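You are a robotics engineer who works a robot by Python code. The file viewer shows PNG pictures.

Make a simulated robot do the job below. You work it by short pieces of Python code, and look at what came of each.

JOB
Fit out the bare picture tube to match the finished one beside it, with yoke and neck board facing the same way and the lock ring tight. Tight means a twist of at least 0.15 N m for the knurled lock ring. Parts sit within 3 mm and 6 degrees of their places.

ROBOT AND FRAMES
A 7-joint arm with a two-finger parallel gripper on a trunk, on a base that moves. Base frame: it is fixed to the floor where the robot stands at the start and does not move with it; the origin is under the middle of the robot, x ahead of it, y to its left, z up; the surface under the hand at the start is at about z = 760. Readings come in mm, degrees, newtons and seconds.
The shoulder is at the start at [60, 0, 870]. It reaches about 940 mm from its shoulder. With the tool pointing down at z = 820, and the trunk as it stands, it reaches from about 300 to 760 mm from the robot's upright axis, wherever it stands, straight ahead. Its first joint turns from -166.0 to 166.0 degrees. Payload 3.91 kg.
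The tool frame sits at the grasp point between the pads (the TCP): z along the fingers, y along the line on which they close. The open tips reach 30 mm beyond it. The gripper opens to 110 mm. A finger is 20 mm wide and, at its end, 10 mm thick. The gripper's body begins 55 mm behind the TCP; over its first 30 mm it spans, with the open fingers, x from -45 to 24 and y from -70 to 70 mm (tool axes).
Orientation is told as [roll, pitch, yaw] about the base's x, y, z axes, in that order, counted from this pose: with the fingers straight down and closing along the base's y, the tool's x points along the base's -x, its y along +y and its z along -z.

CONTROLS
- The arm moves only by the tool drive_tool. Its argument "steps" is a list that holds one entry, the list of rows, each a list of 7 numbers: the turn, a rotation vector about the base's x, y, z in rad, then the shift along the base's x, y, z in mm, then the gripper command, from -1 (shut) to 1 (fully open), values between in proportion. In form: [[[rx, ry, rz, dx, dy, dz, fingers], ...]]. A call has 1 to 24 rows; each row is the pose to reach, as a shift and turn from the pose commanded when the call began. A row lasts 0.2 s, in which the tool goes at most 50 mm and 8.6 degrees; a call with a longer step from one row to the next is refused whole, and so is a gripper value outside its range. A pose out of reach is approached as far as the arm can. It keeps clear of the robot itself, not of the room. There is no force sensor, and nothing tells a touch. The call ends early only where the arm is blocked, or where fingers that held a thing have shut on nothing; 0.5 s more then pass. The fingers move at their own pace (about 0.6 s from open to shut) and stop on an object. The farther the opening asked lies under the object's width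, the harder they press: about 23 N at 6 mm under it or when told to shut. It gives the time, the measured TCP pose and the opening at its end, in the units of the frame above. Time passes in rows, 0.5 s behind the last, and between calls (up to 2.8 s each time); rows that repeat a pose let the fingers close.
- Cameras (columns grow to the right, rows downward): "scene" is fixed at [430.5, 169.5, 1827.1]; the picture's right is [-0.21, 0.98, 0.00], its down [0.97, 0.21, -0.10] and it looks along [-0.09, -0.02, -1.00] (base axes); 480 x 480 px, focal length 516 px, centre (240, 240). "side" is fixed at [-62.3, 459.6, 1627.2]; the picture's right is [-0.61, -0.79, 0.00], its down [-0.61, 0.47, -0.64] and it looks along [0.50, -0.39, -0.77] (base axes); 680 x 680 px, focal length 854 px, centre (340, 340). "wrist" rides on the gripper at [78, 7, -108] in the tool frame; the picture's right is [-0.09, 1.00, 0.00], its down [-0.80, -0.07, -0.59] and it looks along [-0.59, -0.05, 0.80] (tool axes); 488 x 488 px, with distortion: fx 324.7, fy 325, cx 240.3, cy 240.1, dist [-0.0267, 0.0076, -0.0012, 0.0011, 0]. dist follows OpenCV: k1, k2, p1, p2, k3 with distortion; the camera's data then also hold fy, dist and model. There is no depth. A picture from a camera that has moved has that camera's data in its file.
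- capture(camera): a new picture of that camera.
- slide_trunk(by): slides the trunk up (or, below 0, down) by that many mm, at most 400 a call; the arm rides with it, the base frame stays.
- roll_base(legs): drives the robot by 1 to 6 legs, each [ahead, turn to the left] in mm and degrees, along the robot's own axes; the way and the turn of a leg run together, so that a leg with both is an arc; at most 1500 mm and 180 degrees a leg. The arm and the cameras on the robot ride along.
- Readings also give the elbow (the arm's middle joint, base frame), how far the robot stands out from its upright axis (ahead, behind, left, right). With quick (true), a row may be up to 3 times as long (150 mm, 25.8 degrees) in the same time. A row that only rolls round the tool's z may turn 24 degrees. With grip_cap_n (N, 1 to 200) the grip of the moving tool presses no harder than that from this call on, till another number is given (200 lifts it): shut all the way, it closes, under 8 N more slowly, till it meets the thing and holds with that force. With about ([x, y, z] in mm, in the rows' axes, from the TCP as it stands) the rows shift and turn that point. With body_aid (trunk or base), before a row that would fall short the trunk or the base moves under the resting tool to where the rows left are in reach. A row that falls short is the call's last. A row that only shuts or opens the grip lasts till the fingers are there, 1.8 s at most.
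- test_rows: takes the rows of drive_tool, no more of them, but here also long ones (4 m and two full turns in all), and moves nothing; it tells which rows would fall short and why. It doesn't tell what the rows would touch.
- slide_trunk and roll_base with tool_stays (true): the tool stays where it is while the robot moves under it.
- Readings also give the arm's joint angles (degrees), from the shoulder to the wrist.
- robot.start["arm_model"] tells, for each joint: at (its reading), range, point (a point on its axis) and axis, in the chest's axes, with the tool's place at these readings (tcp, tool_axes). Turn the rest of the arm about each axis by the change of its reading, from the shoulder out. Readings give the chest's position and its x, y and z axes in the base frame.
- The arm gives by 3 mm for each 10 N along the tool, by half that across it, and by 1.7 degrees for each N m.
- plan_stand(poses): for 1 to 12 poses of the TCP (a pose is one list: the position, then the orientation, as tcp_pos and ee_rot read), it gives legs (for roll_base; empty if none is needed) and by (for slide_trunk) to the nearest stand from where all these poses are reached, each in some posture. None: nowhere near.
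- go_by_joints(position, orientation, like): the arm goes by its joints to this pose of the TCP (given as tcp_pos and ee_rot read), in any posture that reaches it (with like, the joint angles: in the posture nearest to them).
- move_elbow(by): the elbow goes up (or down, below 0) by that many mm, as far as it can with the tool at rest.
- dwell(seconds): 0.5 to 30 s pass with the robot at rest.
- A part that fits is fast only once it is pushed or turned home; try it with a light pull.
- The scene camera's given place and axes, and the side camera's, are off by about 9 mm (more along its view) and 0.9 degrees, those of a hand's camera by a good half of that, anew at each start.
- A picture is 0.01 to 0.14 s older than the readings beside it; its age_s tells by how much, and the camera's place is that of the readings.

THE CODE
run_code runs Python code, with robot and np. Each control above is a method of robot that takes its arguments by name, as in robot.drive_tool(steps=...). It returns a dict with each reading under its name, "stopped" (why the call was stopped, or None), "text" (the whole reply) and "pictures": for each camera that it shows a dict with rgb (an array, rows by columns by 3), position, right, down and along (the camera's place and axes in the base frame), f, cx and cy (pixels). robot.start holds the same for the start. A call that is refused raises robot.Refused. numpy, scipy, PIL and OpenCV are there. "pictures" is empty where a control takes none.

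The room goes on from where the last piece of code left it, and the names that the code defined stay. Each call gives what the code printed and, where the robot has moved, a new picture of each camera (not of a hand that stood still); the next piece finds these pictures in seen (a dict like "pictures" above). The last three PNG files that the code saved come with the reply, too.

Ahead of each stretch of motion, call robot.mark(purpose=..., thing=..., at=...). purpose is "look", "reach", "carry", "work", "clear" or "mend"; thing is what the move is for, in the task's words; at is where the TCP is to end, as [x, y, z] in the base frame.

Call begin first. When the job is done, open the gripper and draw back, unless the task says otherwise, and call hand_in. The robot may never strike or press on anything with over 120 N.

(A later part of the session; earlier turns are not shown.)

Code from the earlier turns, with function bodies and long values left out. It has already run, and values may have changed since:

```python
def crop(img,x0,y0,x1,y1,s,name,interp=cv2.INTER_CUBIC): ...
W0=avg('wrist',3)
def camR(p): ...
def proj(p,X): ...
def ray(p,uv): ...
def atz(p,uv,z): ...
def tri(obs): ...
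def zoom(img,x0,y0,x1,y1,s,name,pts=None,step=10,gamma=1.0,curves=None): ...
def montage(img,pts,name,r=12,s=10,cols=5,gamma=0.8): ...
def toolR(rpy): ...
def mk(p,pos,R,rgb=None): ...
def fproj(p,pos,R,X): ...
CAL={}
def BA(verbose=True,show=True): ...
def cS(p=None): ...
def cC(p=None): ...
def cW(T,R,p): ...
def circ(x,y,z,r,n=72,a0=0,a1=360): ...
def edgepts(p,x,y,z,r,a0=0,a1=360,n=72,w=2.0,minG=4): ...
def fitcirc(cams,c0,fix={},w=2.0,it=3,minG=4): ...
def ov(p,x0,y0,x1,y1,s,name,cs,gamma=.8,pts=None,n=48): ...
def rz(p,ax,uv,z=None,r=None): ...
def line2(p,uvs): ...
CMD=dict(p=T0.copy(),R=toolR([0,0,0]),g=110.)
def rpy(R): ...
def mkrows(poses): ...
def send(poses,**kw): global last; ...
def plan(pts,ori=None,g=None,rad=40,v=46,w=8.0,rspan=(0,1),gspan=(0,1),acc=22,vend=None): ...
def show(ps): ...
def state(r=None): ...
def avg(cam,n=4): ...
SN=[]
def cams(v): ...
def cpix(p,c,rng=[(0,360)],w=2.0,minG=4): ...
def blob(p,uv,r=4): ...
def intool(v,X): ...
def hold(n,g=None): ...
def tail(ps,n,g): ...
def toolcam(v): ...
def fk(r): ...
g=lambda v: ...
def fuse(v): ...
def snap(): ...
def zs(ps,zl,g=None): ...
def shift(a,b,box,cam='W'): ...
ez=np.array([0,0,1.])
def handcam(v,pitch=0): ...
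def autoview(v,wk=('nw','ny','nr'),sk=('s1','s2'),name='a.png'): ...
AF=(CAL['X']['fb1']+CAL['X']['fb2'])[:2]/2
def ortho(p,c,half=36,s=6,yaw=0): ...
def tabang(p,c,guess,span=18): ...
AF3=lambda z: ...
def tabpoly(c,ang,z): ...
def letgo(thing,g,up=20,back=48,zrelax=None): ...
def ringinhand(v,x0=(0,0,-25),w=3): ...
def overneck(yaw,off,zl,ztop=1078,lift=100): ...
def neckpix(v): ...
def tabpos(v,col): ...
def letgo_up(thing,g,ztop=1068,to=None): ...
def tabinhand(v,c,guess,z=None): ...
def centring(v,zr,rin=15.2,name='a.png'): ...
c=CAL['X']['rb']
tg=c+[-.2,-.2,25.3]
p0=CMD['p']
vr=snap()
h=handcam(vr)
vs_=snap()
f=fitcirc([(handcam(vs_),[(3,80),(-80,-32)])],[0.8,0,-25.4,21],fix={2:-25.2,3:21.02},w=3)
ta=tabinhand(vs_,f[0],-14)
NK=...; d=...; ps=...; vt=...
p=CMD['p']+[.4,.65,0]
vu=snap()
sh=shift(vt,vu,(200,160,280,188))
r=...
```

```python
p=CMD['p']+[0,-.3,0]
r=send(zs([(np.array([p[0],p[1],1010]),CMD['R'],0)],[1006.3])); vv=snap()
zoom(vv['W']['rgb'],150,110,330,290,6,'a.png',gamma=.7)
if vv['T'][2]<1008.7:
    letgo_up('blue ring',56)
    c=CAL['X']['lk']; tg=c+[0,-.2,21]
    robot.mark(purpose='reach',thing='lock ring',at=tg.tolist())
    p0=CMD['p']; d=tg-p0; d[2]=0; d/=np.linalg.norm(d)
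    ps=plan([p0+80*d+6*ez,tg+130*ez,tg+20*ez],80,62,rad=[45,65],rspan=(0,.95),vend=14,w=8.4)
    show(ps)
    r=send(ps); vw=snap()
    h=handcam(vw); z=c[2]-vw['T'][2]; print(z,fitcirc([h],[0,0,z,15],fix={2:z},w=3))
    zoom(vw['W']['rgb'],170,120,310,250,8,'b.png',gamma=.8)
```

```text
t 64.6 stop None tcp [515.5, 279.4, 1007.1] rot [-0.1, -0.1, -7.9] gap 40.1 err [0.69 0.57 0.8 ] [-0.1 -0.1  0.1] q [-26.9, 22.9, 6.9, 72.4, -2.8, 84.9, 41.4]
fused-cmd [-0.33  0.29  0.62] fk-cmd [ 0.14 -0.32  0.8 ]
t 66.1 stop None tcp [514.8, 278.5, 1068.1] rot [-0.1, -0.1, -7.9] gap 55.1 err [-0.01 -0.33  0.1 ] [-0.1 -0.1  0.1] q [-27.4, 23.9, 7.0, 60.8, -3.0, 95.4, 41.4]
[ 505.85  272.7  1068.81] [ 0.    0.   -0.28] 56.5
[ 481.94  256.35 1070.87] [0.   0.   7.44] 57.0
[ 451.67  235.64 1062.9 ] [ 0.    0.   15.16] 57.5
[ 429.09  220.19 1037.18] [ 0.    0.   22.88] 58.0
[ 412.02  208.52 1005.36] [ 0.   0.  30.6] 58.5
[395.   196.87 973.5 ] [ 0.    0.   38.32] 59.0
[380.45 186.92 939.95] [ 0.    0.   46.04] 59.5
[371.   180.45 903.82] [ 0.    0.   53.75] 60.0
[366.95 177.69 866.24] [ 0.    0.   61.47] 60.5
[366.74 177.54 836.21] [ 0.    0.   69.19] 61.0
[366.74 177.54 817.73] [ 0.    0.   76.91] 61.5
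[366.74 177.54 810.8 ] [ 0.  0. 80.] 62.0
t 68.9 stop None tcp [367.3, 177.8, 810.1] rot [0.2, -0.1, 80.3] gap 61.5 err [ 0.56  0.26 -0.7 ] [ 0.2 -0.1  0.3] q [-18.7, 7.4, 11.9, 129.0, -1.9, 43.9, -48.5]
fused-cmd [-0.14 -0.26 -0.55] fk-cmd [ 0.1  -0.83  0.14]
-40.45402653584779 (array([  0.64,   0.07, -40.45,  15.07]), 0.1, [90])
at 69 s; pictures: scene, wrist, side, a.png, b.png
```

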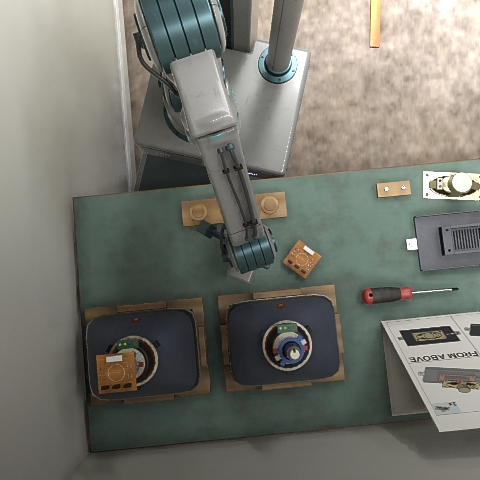

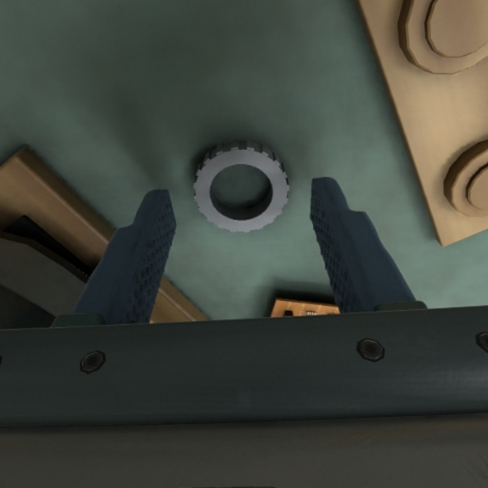

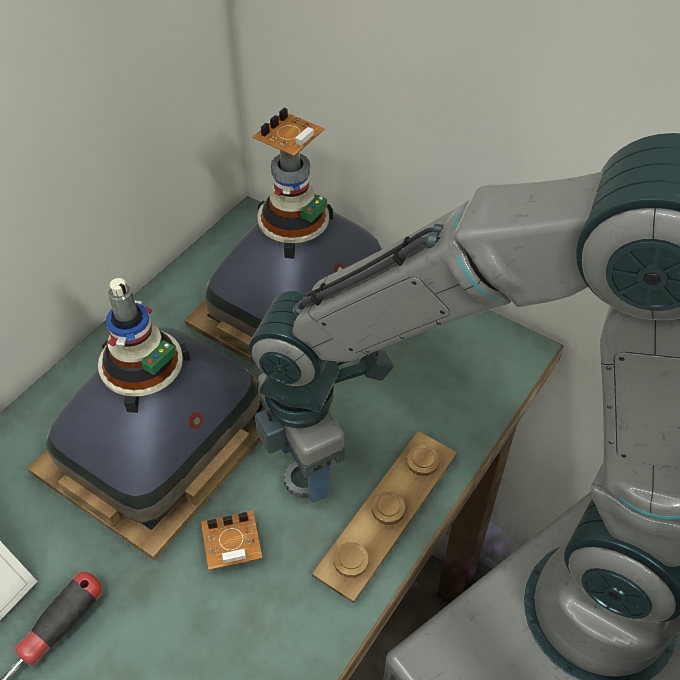

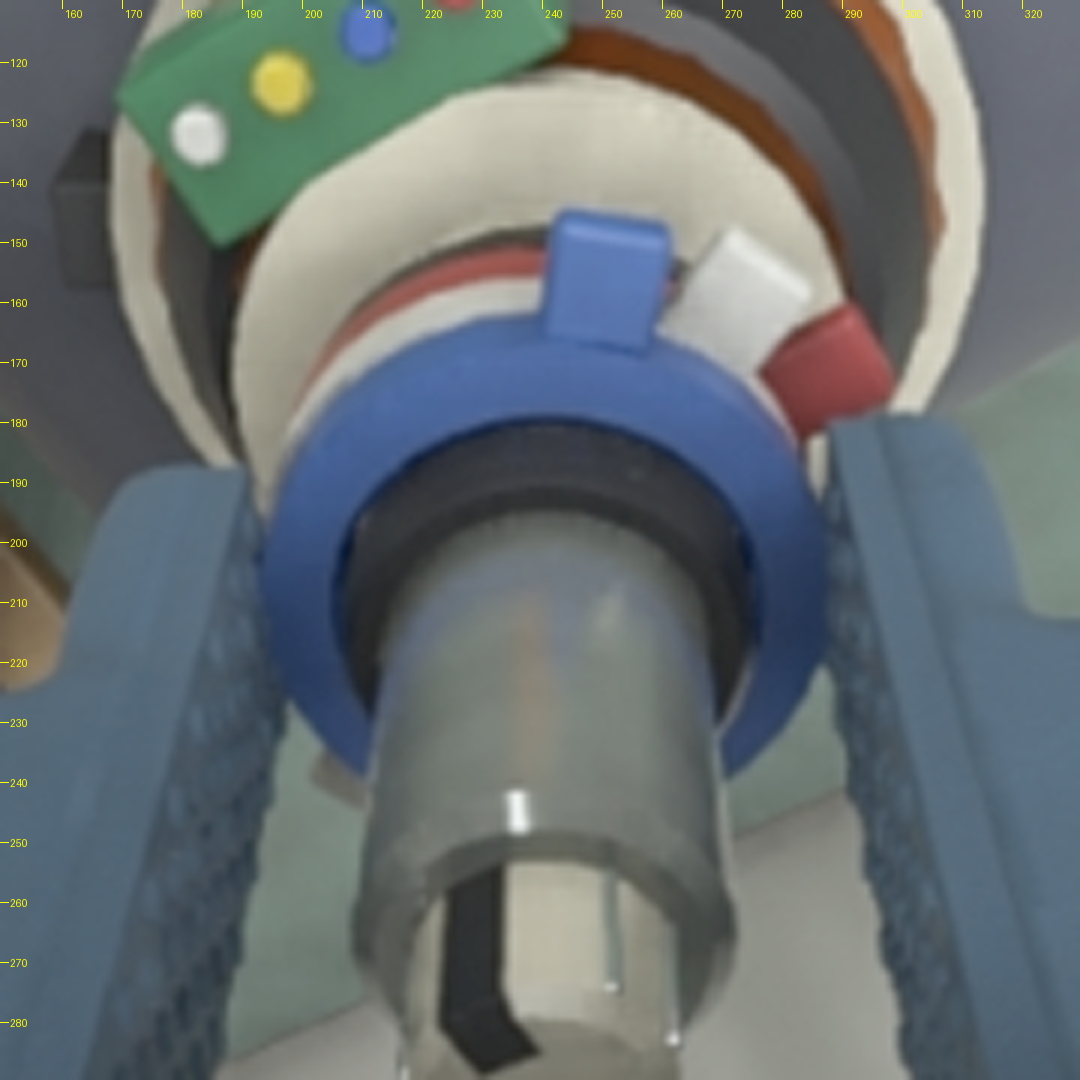

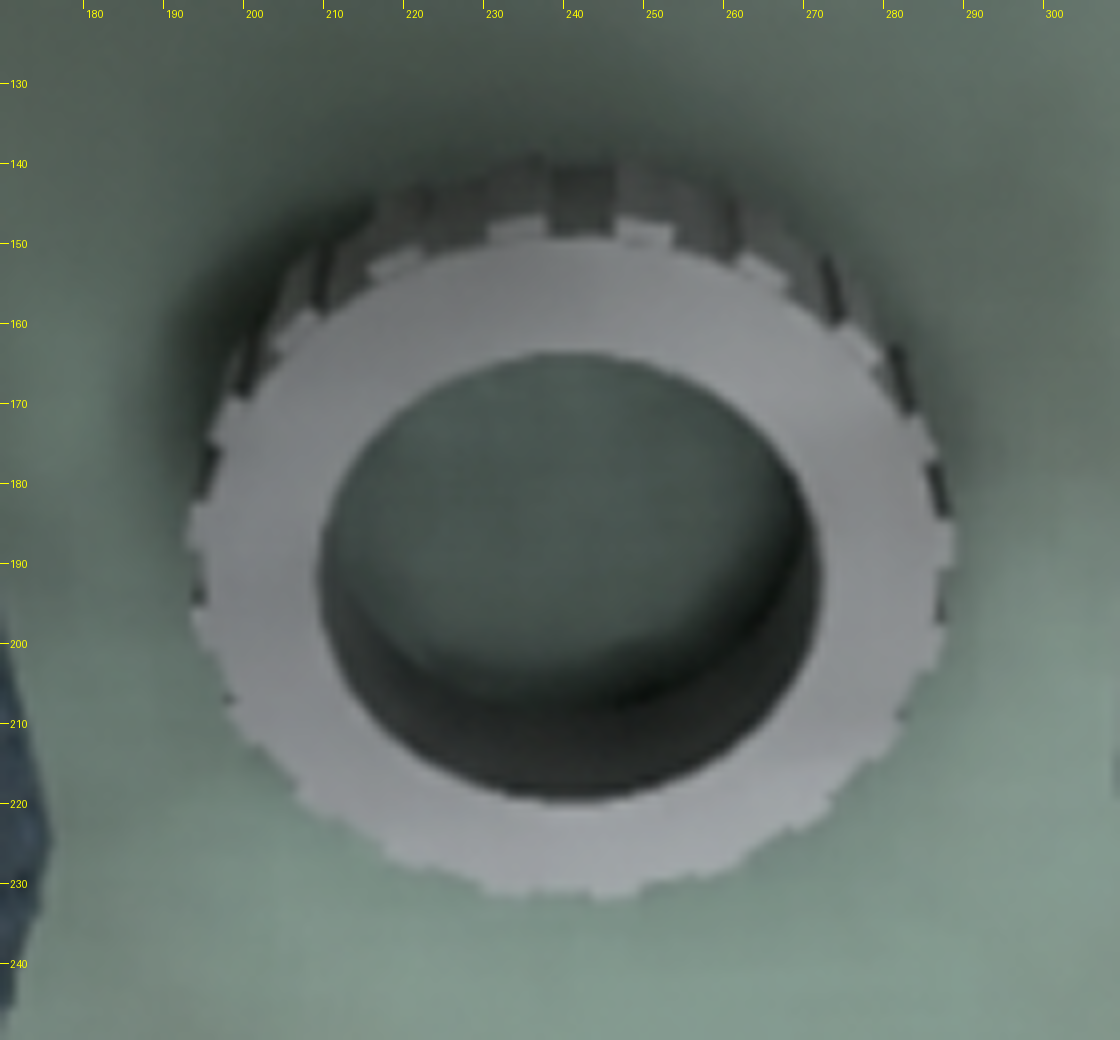

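```python
p=CMD['p']+[0.05,0.55,0]; p[2]=790.8
r=send(tail(plan([p],g=56,acc=14,vend=9),1,0),grip_cap_n=20); vx=snap()
z=CAL['X']['lk'][2]-vx['T'][2]; f=fitcirc([handcam(vx)],[0,0,z,15],fix={3:15.07},w=3); print(z,f)
if r['stopped'] is None and 41<r['finger_gap']<47 and np.hypot(*f[0][:2])<1.5:
    NK0=NK.copy(); NK=np.array([515.5,278.6,1031])
    ps,tgt=overneck(188,f[0][0],[1071,1058,1045,1036,1030],ztop=1080); NK=NK0
    n=len(ps); ps=[(p,toolR([0,0,80+108*np.clip((i-.5)/(n-4.5),0,1)]),g) for i,(p,R,g) in enumerate(ps)]
    robot.mark(purpose='carry',thing='lock ring',at=[tgt[0],tgt[1],1018])
    print(robot.test_rows(steps=[mkrows(ps)])['text'])
    r=send(ps); print(r['text']); vy=snap()
    zoom(vy['W']['rgb'],150,110,330,290,6,'a.png',gamma=.7)
```

```text
t 70.4 stop None tcp [366.6, 179.1, 791.6] rot [0.2, -0.1, 80.2] gap 44.7 err [-0.19  1.01  0.8 ] [ 0.2 -0.1  0.2] q [-19.0, 9.6, 11.8, 130.2, -2.7, 40.5, -47.5]
fused-cmd [-0.93  0.22  0.36] fk-cmd [ 0.13 -0.83  1.25]
-21.35402653584765 (array([ -0.32,   0.01, -20.92,  15.07]), 0.11, [90])
every row is in reach
t 75.3 stop None tcp [515.5, 278.1, 1029.8] rot [0.0, -0.3, -172.2] gap 44.7 err [ 0.32 -0.46 -0.2 ] [ 0.  -0.3 -0.2] q [-16.1, 24.4, 23.8, 68.2, -9.5, 89.4, -149.6]
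time: 75.3
tcp_pos: [515.5, 278.1, 1029.8]
ee_rot: [0.0, -0.3, -172.2]
finger_gap: 44.7
joint angles: [-16.1, 24.4, 23.8, 68.2, -9.5, 89.4, -149.6]
elbow: [237.0, 65.0, 1203.5]
joints allow a turn about the tool's z of: [340.0, -30.0]
trunk travel left (down, up): [-315.0, 295.0]
robot x, y, heading: [1.7, -1.2, 0.2]
stands out: [618.0, 250.0, 337.0, 258.0]
chest position: [-0.1, -0.3, 870.3]
chest axes: [[1.0, 0.0, -0.0001], [0.0, 1.0, -0.0002], [0.0001, 0.0002, 1.0]]
fused-cmd [-0.03 -0.47  0.2 ] fk-cmd [ 0.7  -0.68  0.01]
at 75 s; pictures: scene, wrist, side, a.png
```

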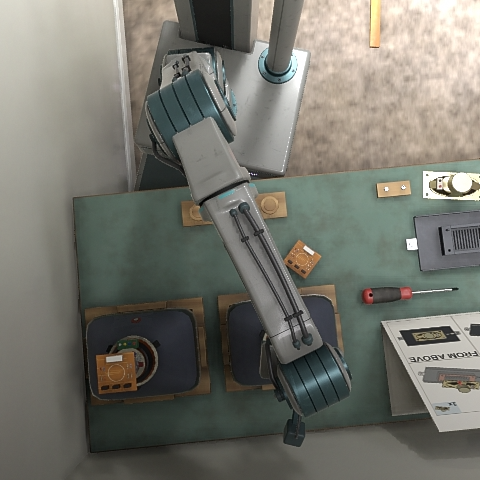

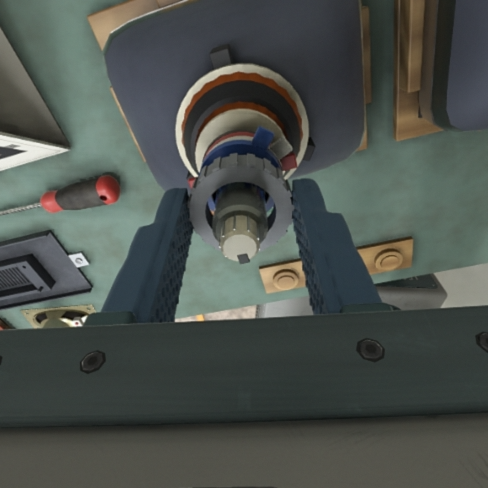

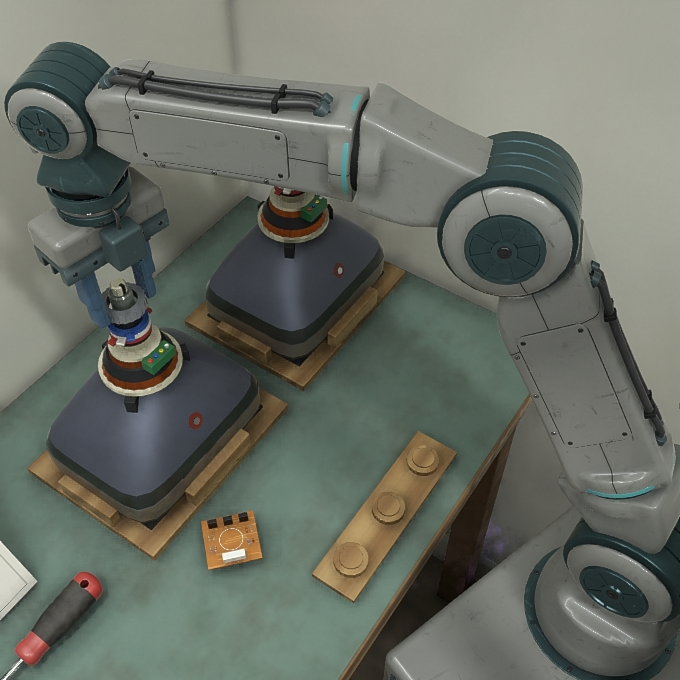

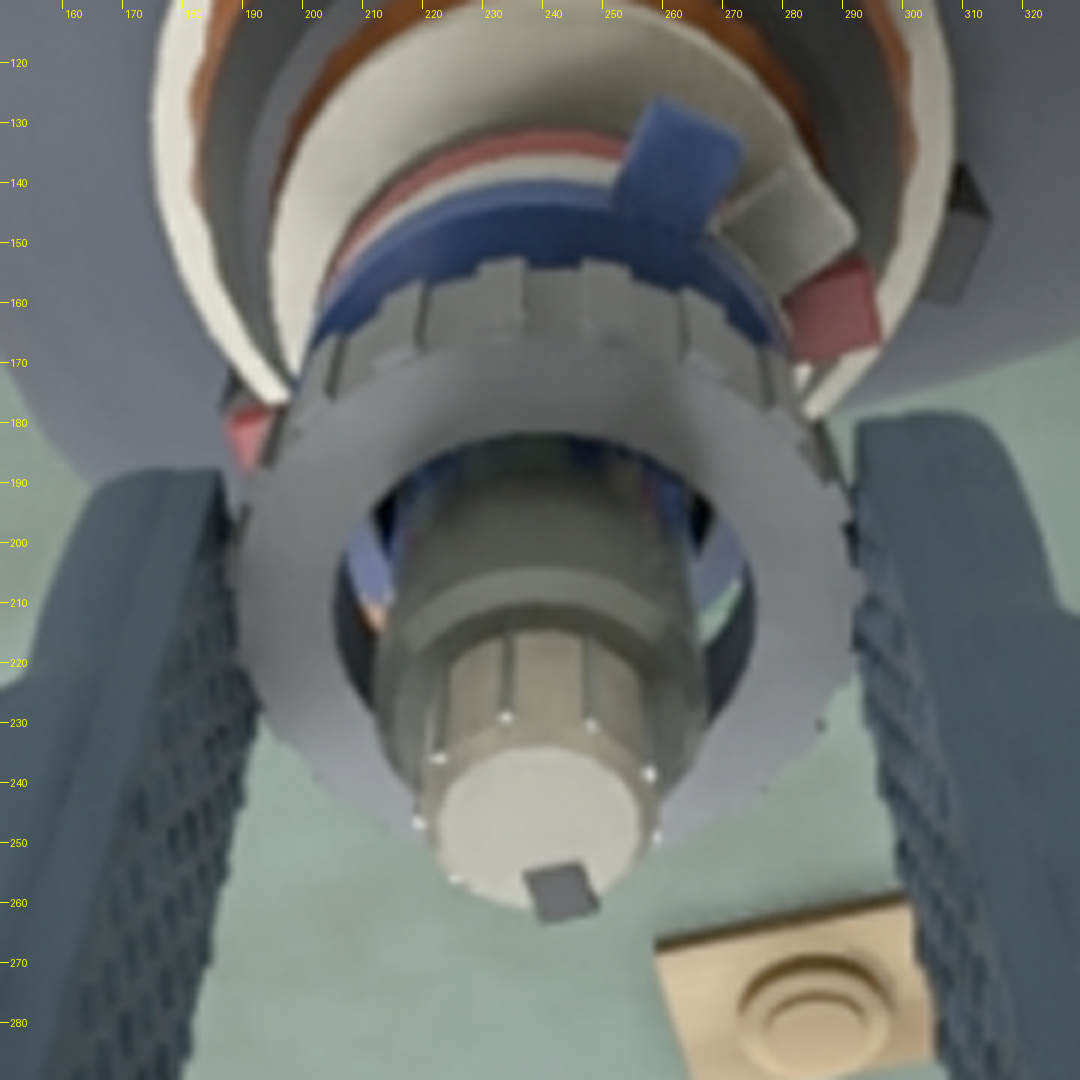

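```python
h=handcam(vy); dz=1030.0
X=atz(h,(239.5,248),1031.2-dz)
fn=fitcirc([(h,[(50,330)])],[*X,6.4],fix={2:X[2]},w=1.5); print('neck',fn)
print('neck r fixed',fitcirc([(h,[(50,330)])],[*X,6.4],fix={3:6.42},w=1.5))
fd=fitcirc([(h,[(150,265)])],[0,0,948.4-dz,26.8],fix={3:26.8},w=3); print('disc',fd)
fb=fitcirc([(h,[(95,265)])],[0,0,911-dz,44.3],fix={2:911-dz},w=3); print('foot',fb)
fr=fitcirc([(h,[(60,300)])],[-.3,0,-21,15.07],fix={2:-21},w=2); print('ring',fr)
s=cams(vy)[0]; print('ring side',fitcirc([(s,[(80,220)])],[515.4,278.3,1009,15.07],fix={2:1009,3:15.07},w=2))
print('finished lock top',fitcirc([(cS(),[(60,230)]),(cW(*CAL['vs'][0],W0),[(110,290)])],[*AF,993,15]))
ov(h,150,60,330,290,5,'a.png',[fn[0],fd[0],fb[0],fr[0]],gamma=.7,n=36)
```

```text
neck (array([ 1.01, -0.37,  1.2 ,  6.39]), 0.21, [68])
neck r fixed (array([ 1.34, -0.4 ,  0.77,  6.42]), 0.21, [68])
disc (array([ -0.92,   0.63, -81.24,  26.8 ]), 0.08, [28])
foot (array([   0.99,    0.31, -119.  ,   44.48]), 0.15, [42])
ring (array([ -0.27,   0.02, -21.  ,  15.08]), 0.11, [59])
ring side (array([ 515.61,  278.72, 1009.  ,   15.07]), 0.13, [31])
finished lock top (array([600.42,  17.22, 993.19,  14.84]), 0.13, [42, 45])
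at 75 s; pictures: a.png
```

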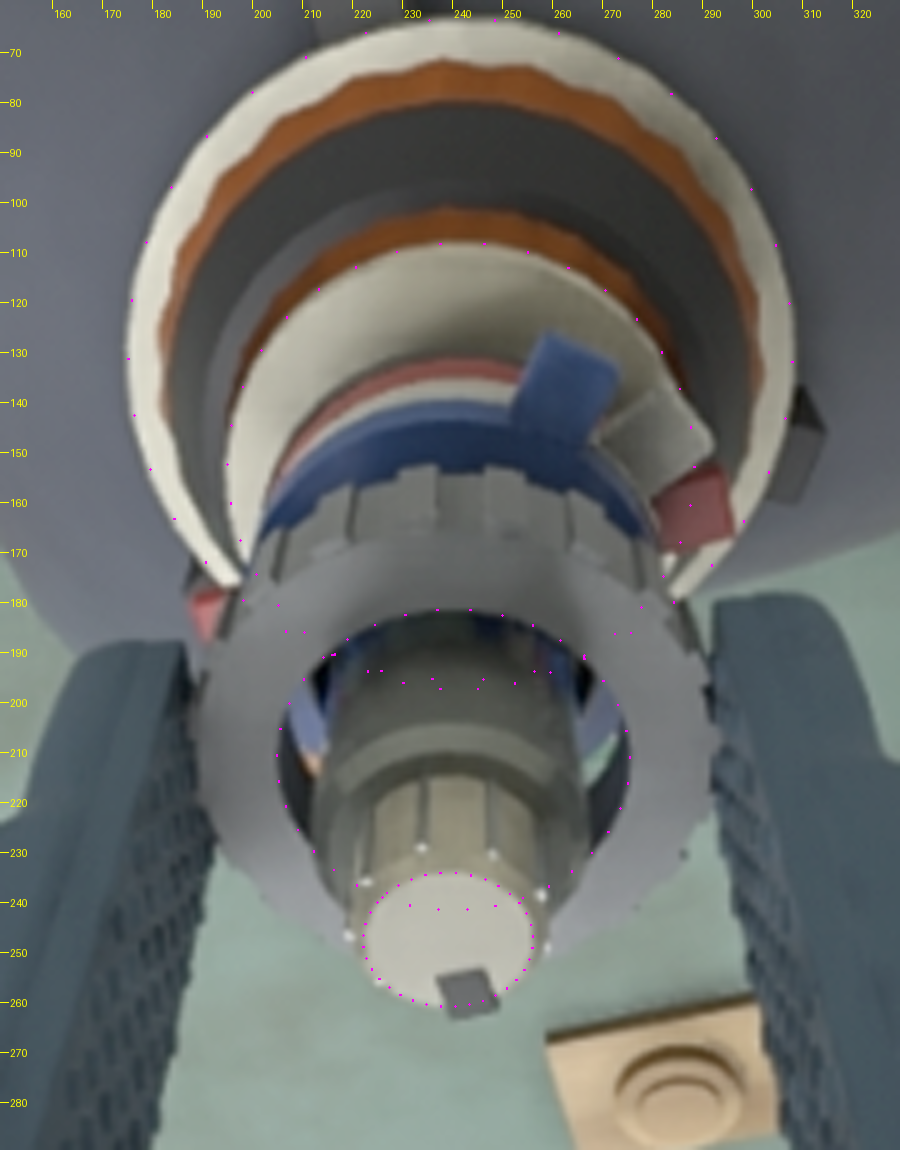

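```python
r=send(zs([(np.array([514.7,278.7,1026]),CMD['R'],0)],[1023,1020.5,1018])); vz=snap()
def lockz(v):
    """height of the hand and lock ring from the neck top in the wrist picture, and from the side camera"""
    h=handcam(v)
    fr=fitcirc([(h,[(75,285)])],[-.3,0,-21,15.07],fix={3:15.07},w=2.5)
    return fr
print(lockz(vy),lockz(vz))
zoom(vz['W']['rgb'],150,110,330,310,5,'a.png',gamma=.7); zoom(vz['S']['rgb'],80,260,190,400,8,'b.png',gamma=.7)
```

```text
t 76.4 stop None tcp [514.9, 278.6, 1018.4] rot [-0.2, -0.1, -172.3] gap 44.3 err [ 0.2 -0.1  0.4] [-0.2 -0.1 -0.3] q [-15.8, 24.2, 23.9, 70.4, -9.3, 87.3, -149.5]
fused-cmd [-0.29  0.12  0.38] fk-cmd [0.5  0.   0.62]
(array([ -0.27,   0.02, -21.01,  15.07]), 0.11, [51]) (array([ -0.28,   0.02, -21.02,  15.07]), 0.11, [52])
at 76 s; pictures: scene, wrist, side, a.png, b.png
```

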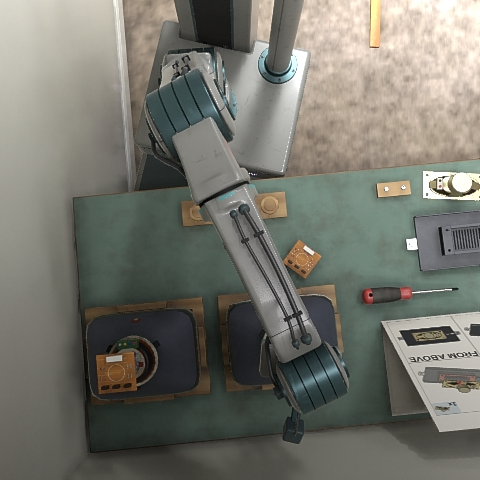

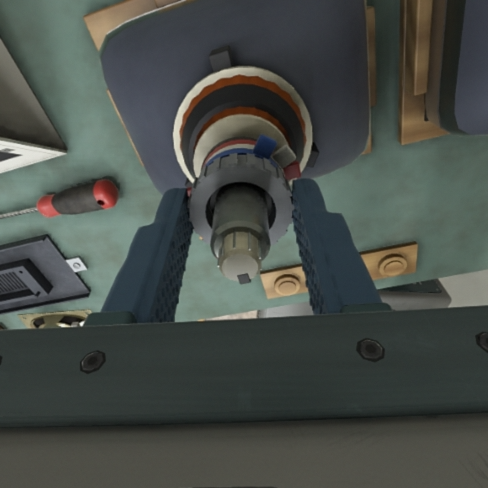

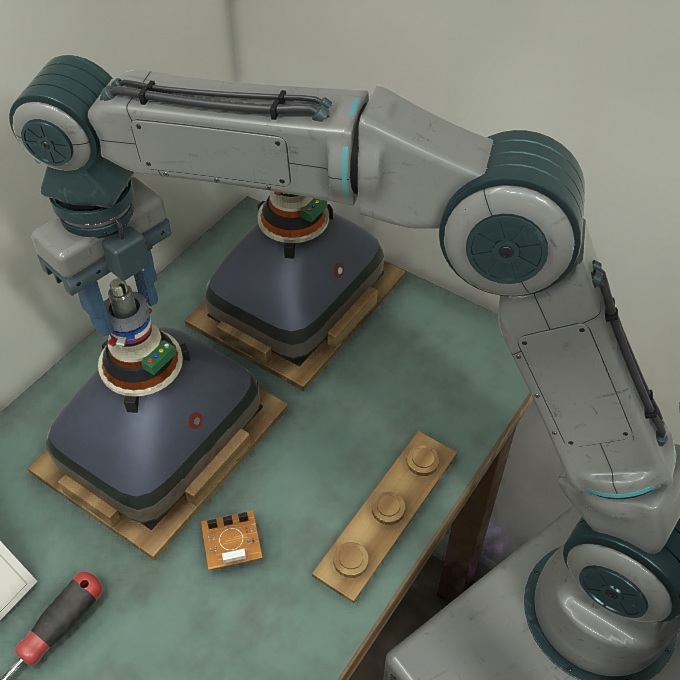

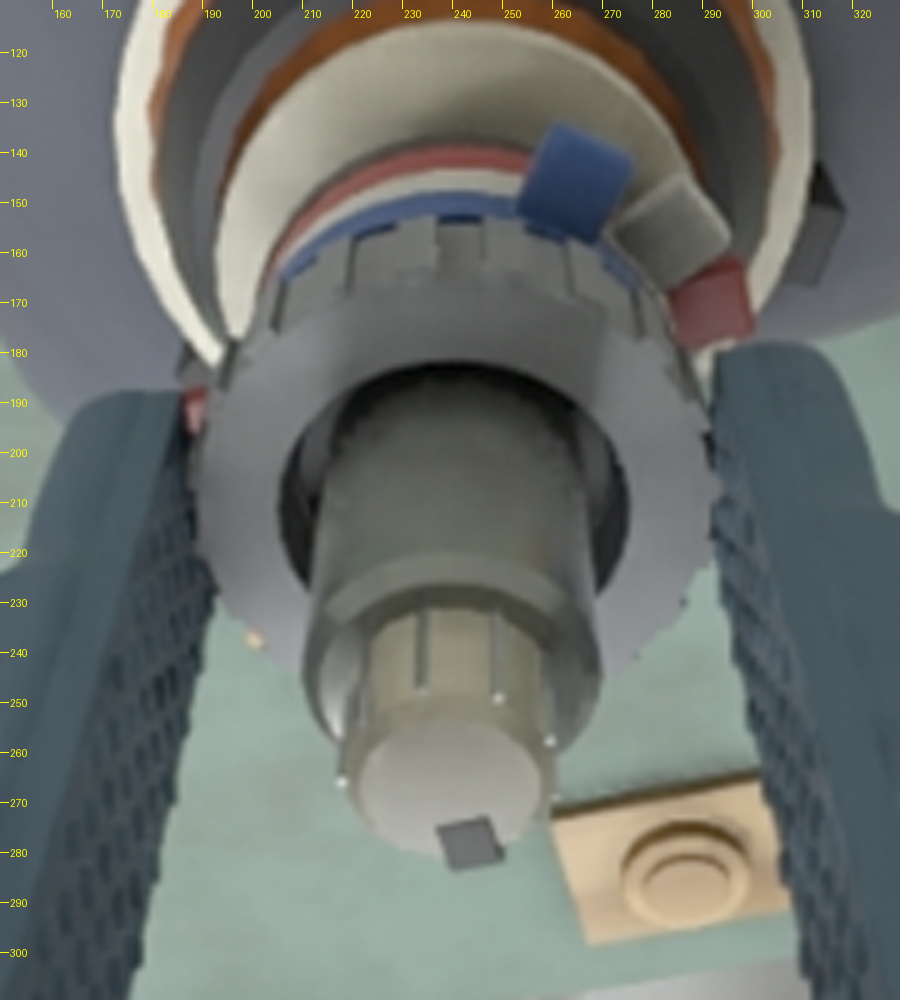

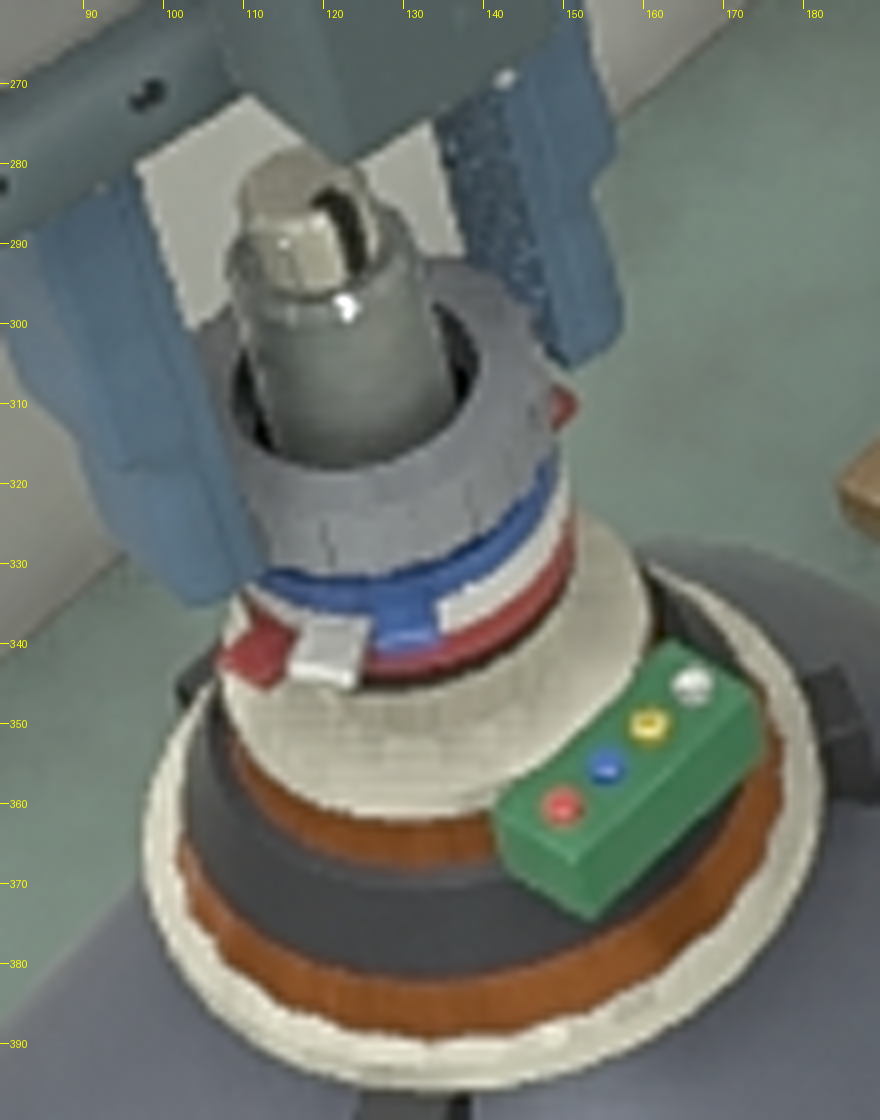

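```python
robot.mark(purpose='work',thing='lock ring',at=[515,278.7,1014.2])
r=send(zs([],[1016]),grip_cap_n=10); vA=snap()
def sidez(v,rng=None):
    s=cams(v)[0]; y=rpy(v['R'])[2]
    f=fitcirc([(s,rng or [(130,230)])],[515.5,278.7,v['T'][2]-21,15.07],fix={0:515.5,1:278.7,3:15.0},w=2); return f
print(lockz(vA),sidez(vz),sidez(vA),shift(vz,vA,(60,240,150,290),'S'),shift(vz,vA,(215,225,265,290)))
```

```text
t 76.9 stop None tcp [514.8, 278.5, 1018.4] rot [-0.3, 0.0, -172.4] gap 44.7 err [ 0.1 -0.2  2.4] [-0.3  0.  -0.4] q [-15.7, 24.0, 23.9, 70.7, -9.3, 87.0, -149.5]
fused-cmd [-0.36  0.49  2.17] fk-cmd [ 0.39 -0.61  2.6 ]
(array([ -0.27,   0.03, -21.09,  15.07]), 0.11, [52]) (array([515.5 , 278.7 , 997.36,  15.  ]), 0.14, [25]) (array([515.5 , 278.7 , 997.25,  15.  ]), 0.12, [25]) (array([0.36, 0.3 ], dtype=float32), 0.982) (array([-0.3, -0.1], dtype=float32), 0.977)
at 77 s; pictures: scene, wrist, side
```

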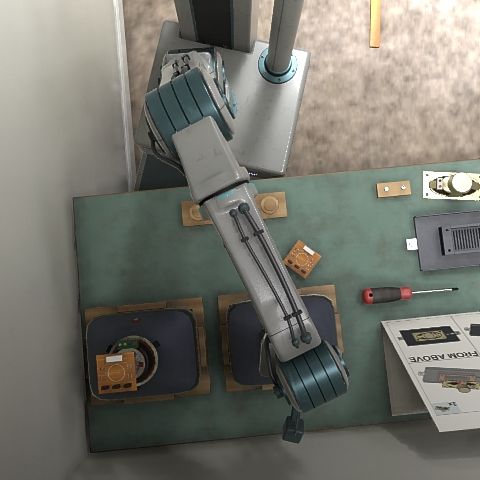

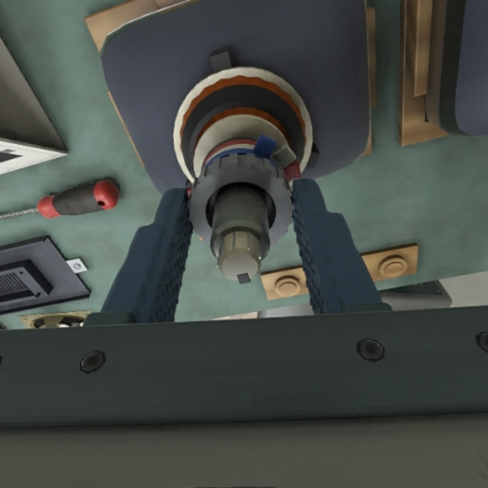

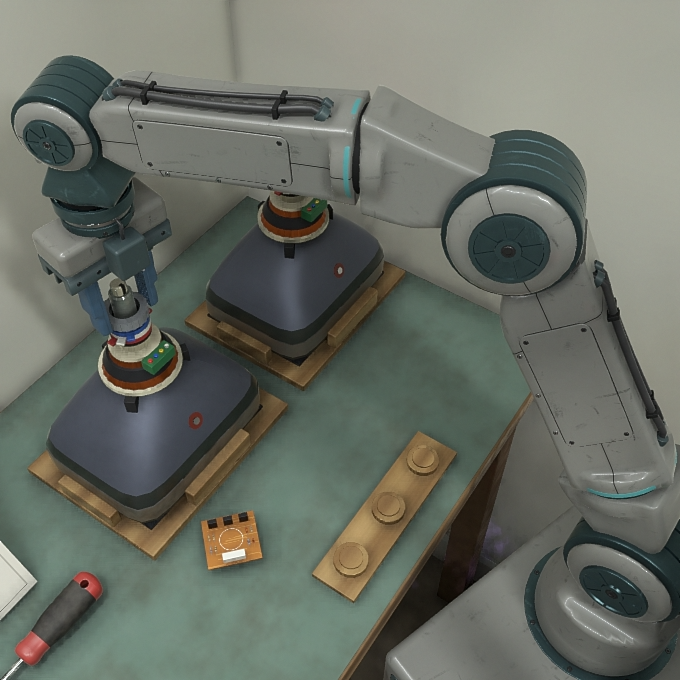

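```python
YAW=188.
def turn(total,step=23,dz=0,g=None,pre=[],post=[],dxy=(0,0),**kw):
    global YAW,last
    n=int(np.ceil(abs(total)/step)); g=CMD['g'] if g is None else g; G=lambda x:float(np.clip(2*x/110-1,-1,1))
    rows=[[0,0,0,0,0,0,G(x)] for x in pre]
    rows+=[[0,0,float(np.radians(total*(i+1)/n)),dxy[0]*(i+1)/n,dxy[1]*(i+1)/n,dz*(i+1)/n,G(g)] for i in range(n)]
    rows+=[rows[-1][:6]+[G(x)] for x in post]
    r=robot.drive_tool(steps=[rows],**kw); last=r; YAW+=total
    CMD.update(p=CMD['p']+[dxy[0],dxy[1],dz],R=toolR([0,0,YAW]),g=post[-1] if post else g)
    print('t',r['time'],'stop',r['stopped'],'tcp',r['tcp_pos'],'rot',r['ee_rot'],'cmd yaw',YAW,'gap',r['finger_gap'],'err',np.array(r['tcp_pos'])-CMD['p'],'q',r['joint angles'],r.get("joints allow a turn about the tool's z of"))
    return r
try: r=turn(-161,dz=-.6,dxy=(.4,-.1))
except robot.Refused as e:
    print(e); r=turn(-161)
vB=snap(); print(lockz(vB),sidez(vB))
zoom(vB['W']['rgb'],150,110,330,310,5,'a.png',gamma=.7); zoom(vB['S']['rgb'],80,260,190,400,8,'b.png',gamma=.7)
```

```text
t 78.7 stop None tcp [515.4, 278.6, 1017.9] rot [-0.3, -0.3, 27.2] cmd yaw 27.0 gap 44.7 err [0.3 0.  2.5] q [-34.6, 22.9, -4.5, 70.7, 1.5, 86.4, 3.1] [180.0, -190.0]
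fused-cmd [1.02 0.44 2.57] fk-cmd [0.39 0.17 2.15]
(array([ -0.28,  -0.02, -20.78,  15.07]), 0.1, [52]) (array([515.5 , 278.7 , 996.87,  15.  ]), 0.05, [25])
at 79 s; pictures: scene, wrist, side, a.png, b.png
```

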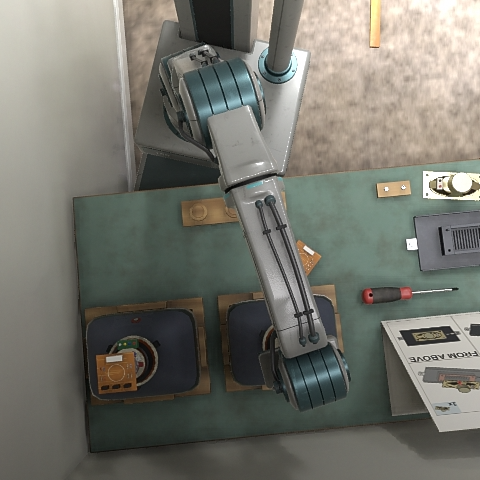

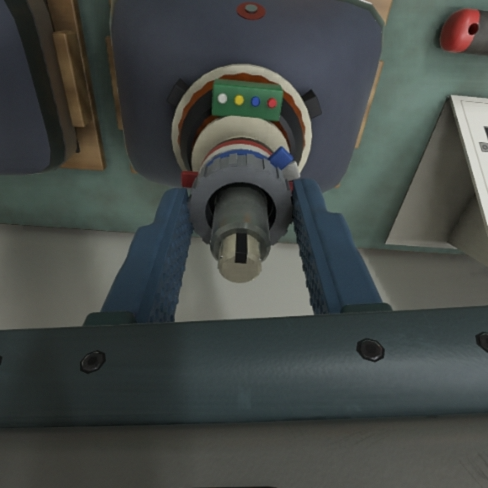

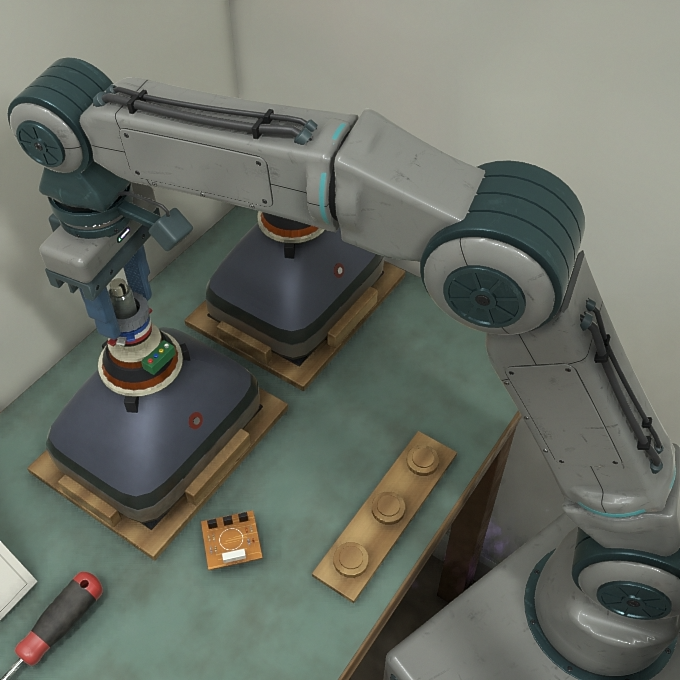

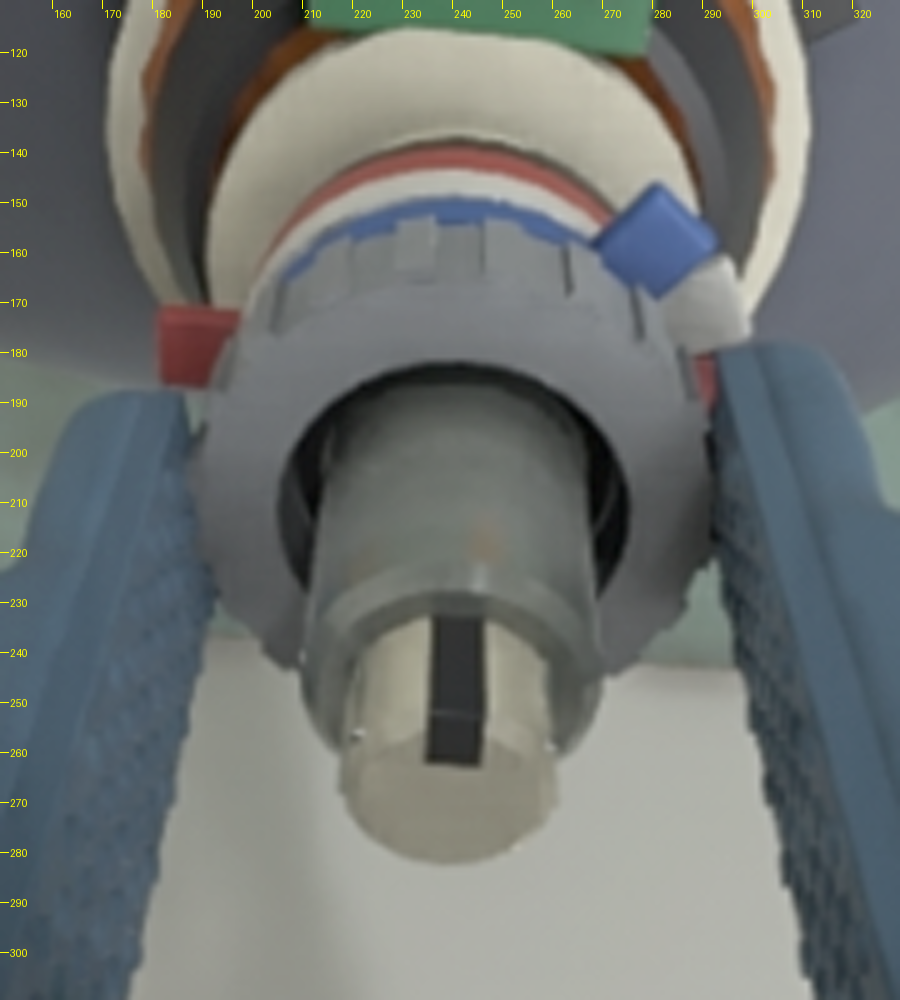

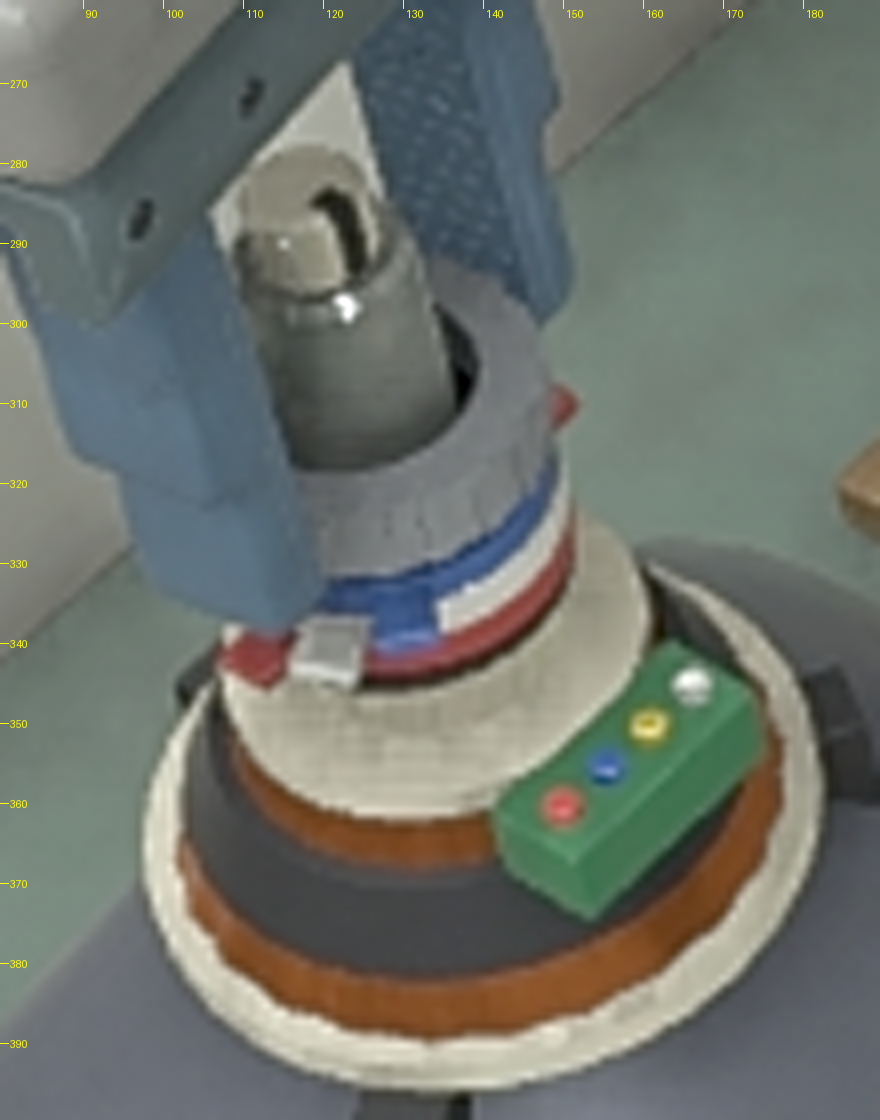

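```python
r=turn(-163,step=23.5,dz=-.6,dxy=(0,0))
vC=snap(); print(lockz(vC),sidez(vC,[(185,260)]),sidez(vB,[(185,260)]),sidez(vA,[(185,260)]))
zoom(vC['W']['rgb'],150,110,330,310,5,'a.png',gamma=.7); zoom(vC['S']['rgb'],80,260,190,400,8,'b.png',gamma=.7)
```

```text
t 80.6 stop None tcp [516.8, 279.5, 1016.1] rot [0.1, 0.2, -135.7] cmd yaw -136.0 gap 44.7 err [1.7 0.9 1.3] q [-53.0, 25.4, -33.4, 70.7, 13.6, 87.5, 157.5] [20.0, -350.0]
fused-cmd [0.29 0.48 1.46] fk-cmd [ 0.58 -1.11  2.68]
(array([ -0.25,   0.13, -20.34,  15.07]), 0.09, [52]) (array([515.5 , 278.7 , 996.03,  15.  ]), 0.0, [18]) (array([515.5 , 278.7 , 996.85,  15.  ]), 0.09, [18]) (array([515.5 , 278.7 , 997.31,  15.  ]), 0.1, [18])
at 81 s; pictures: scene, wrist, side, a.png, b.png
```

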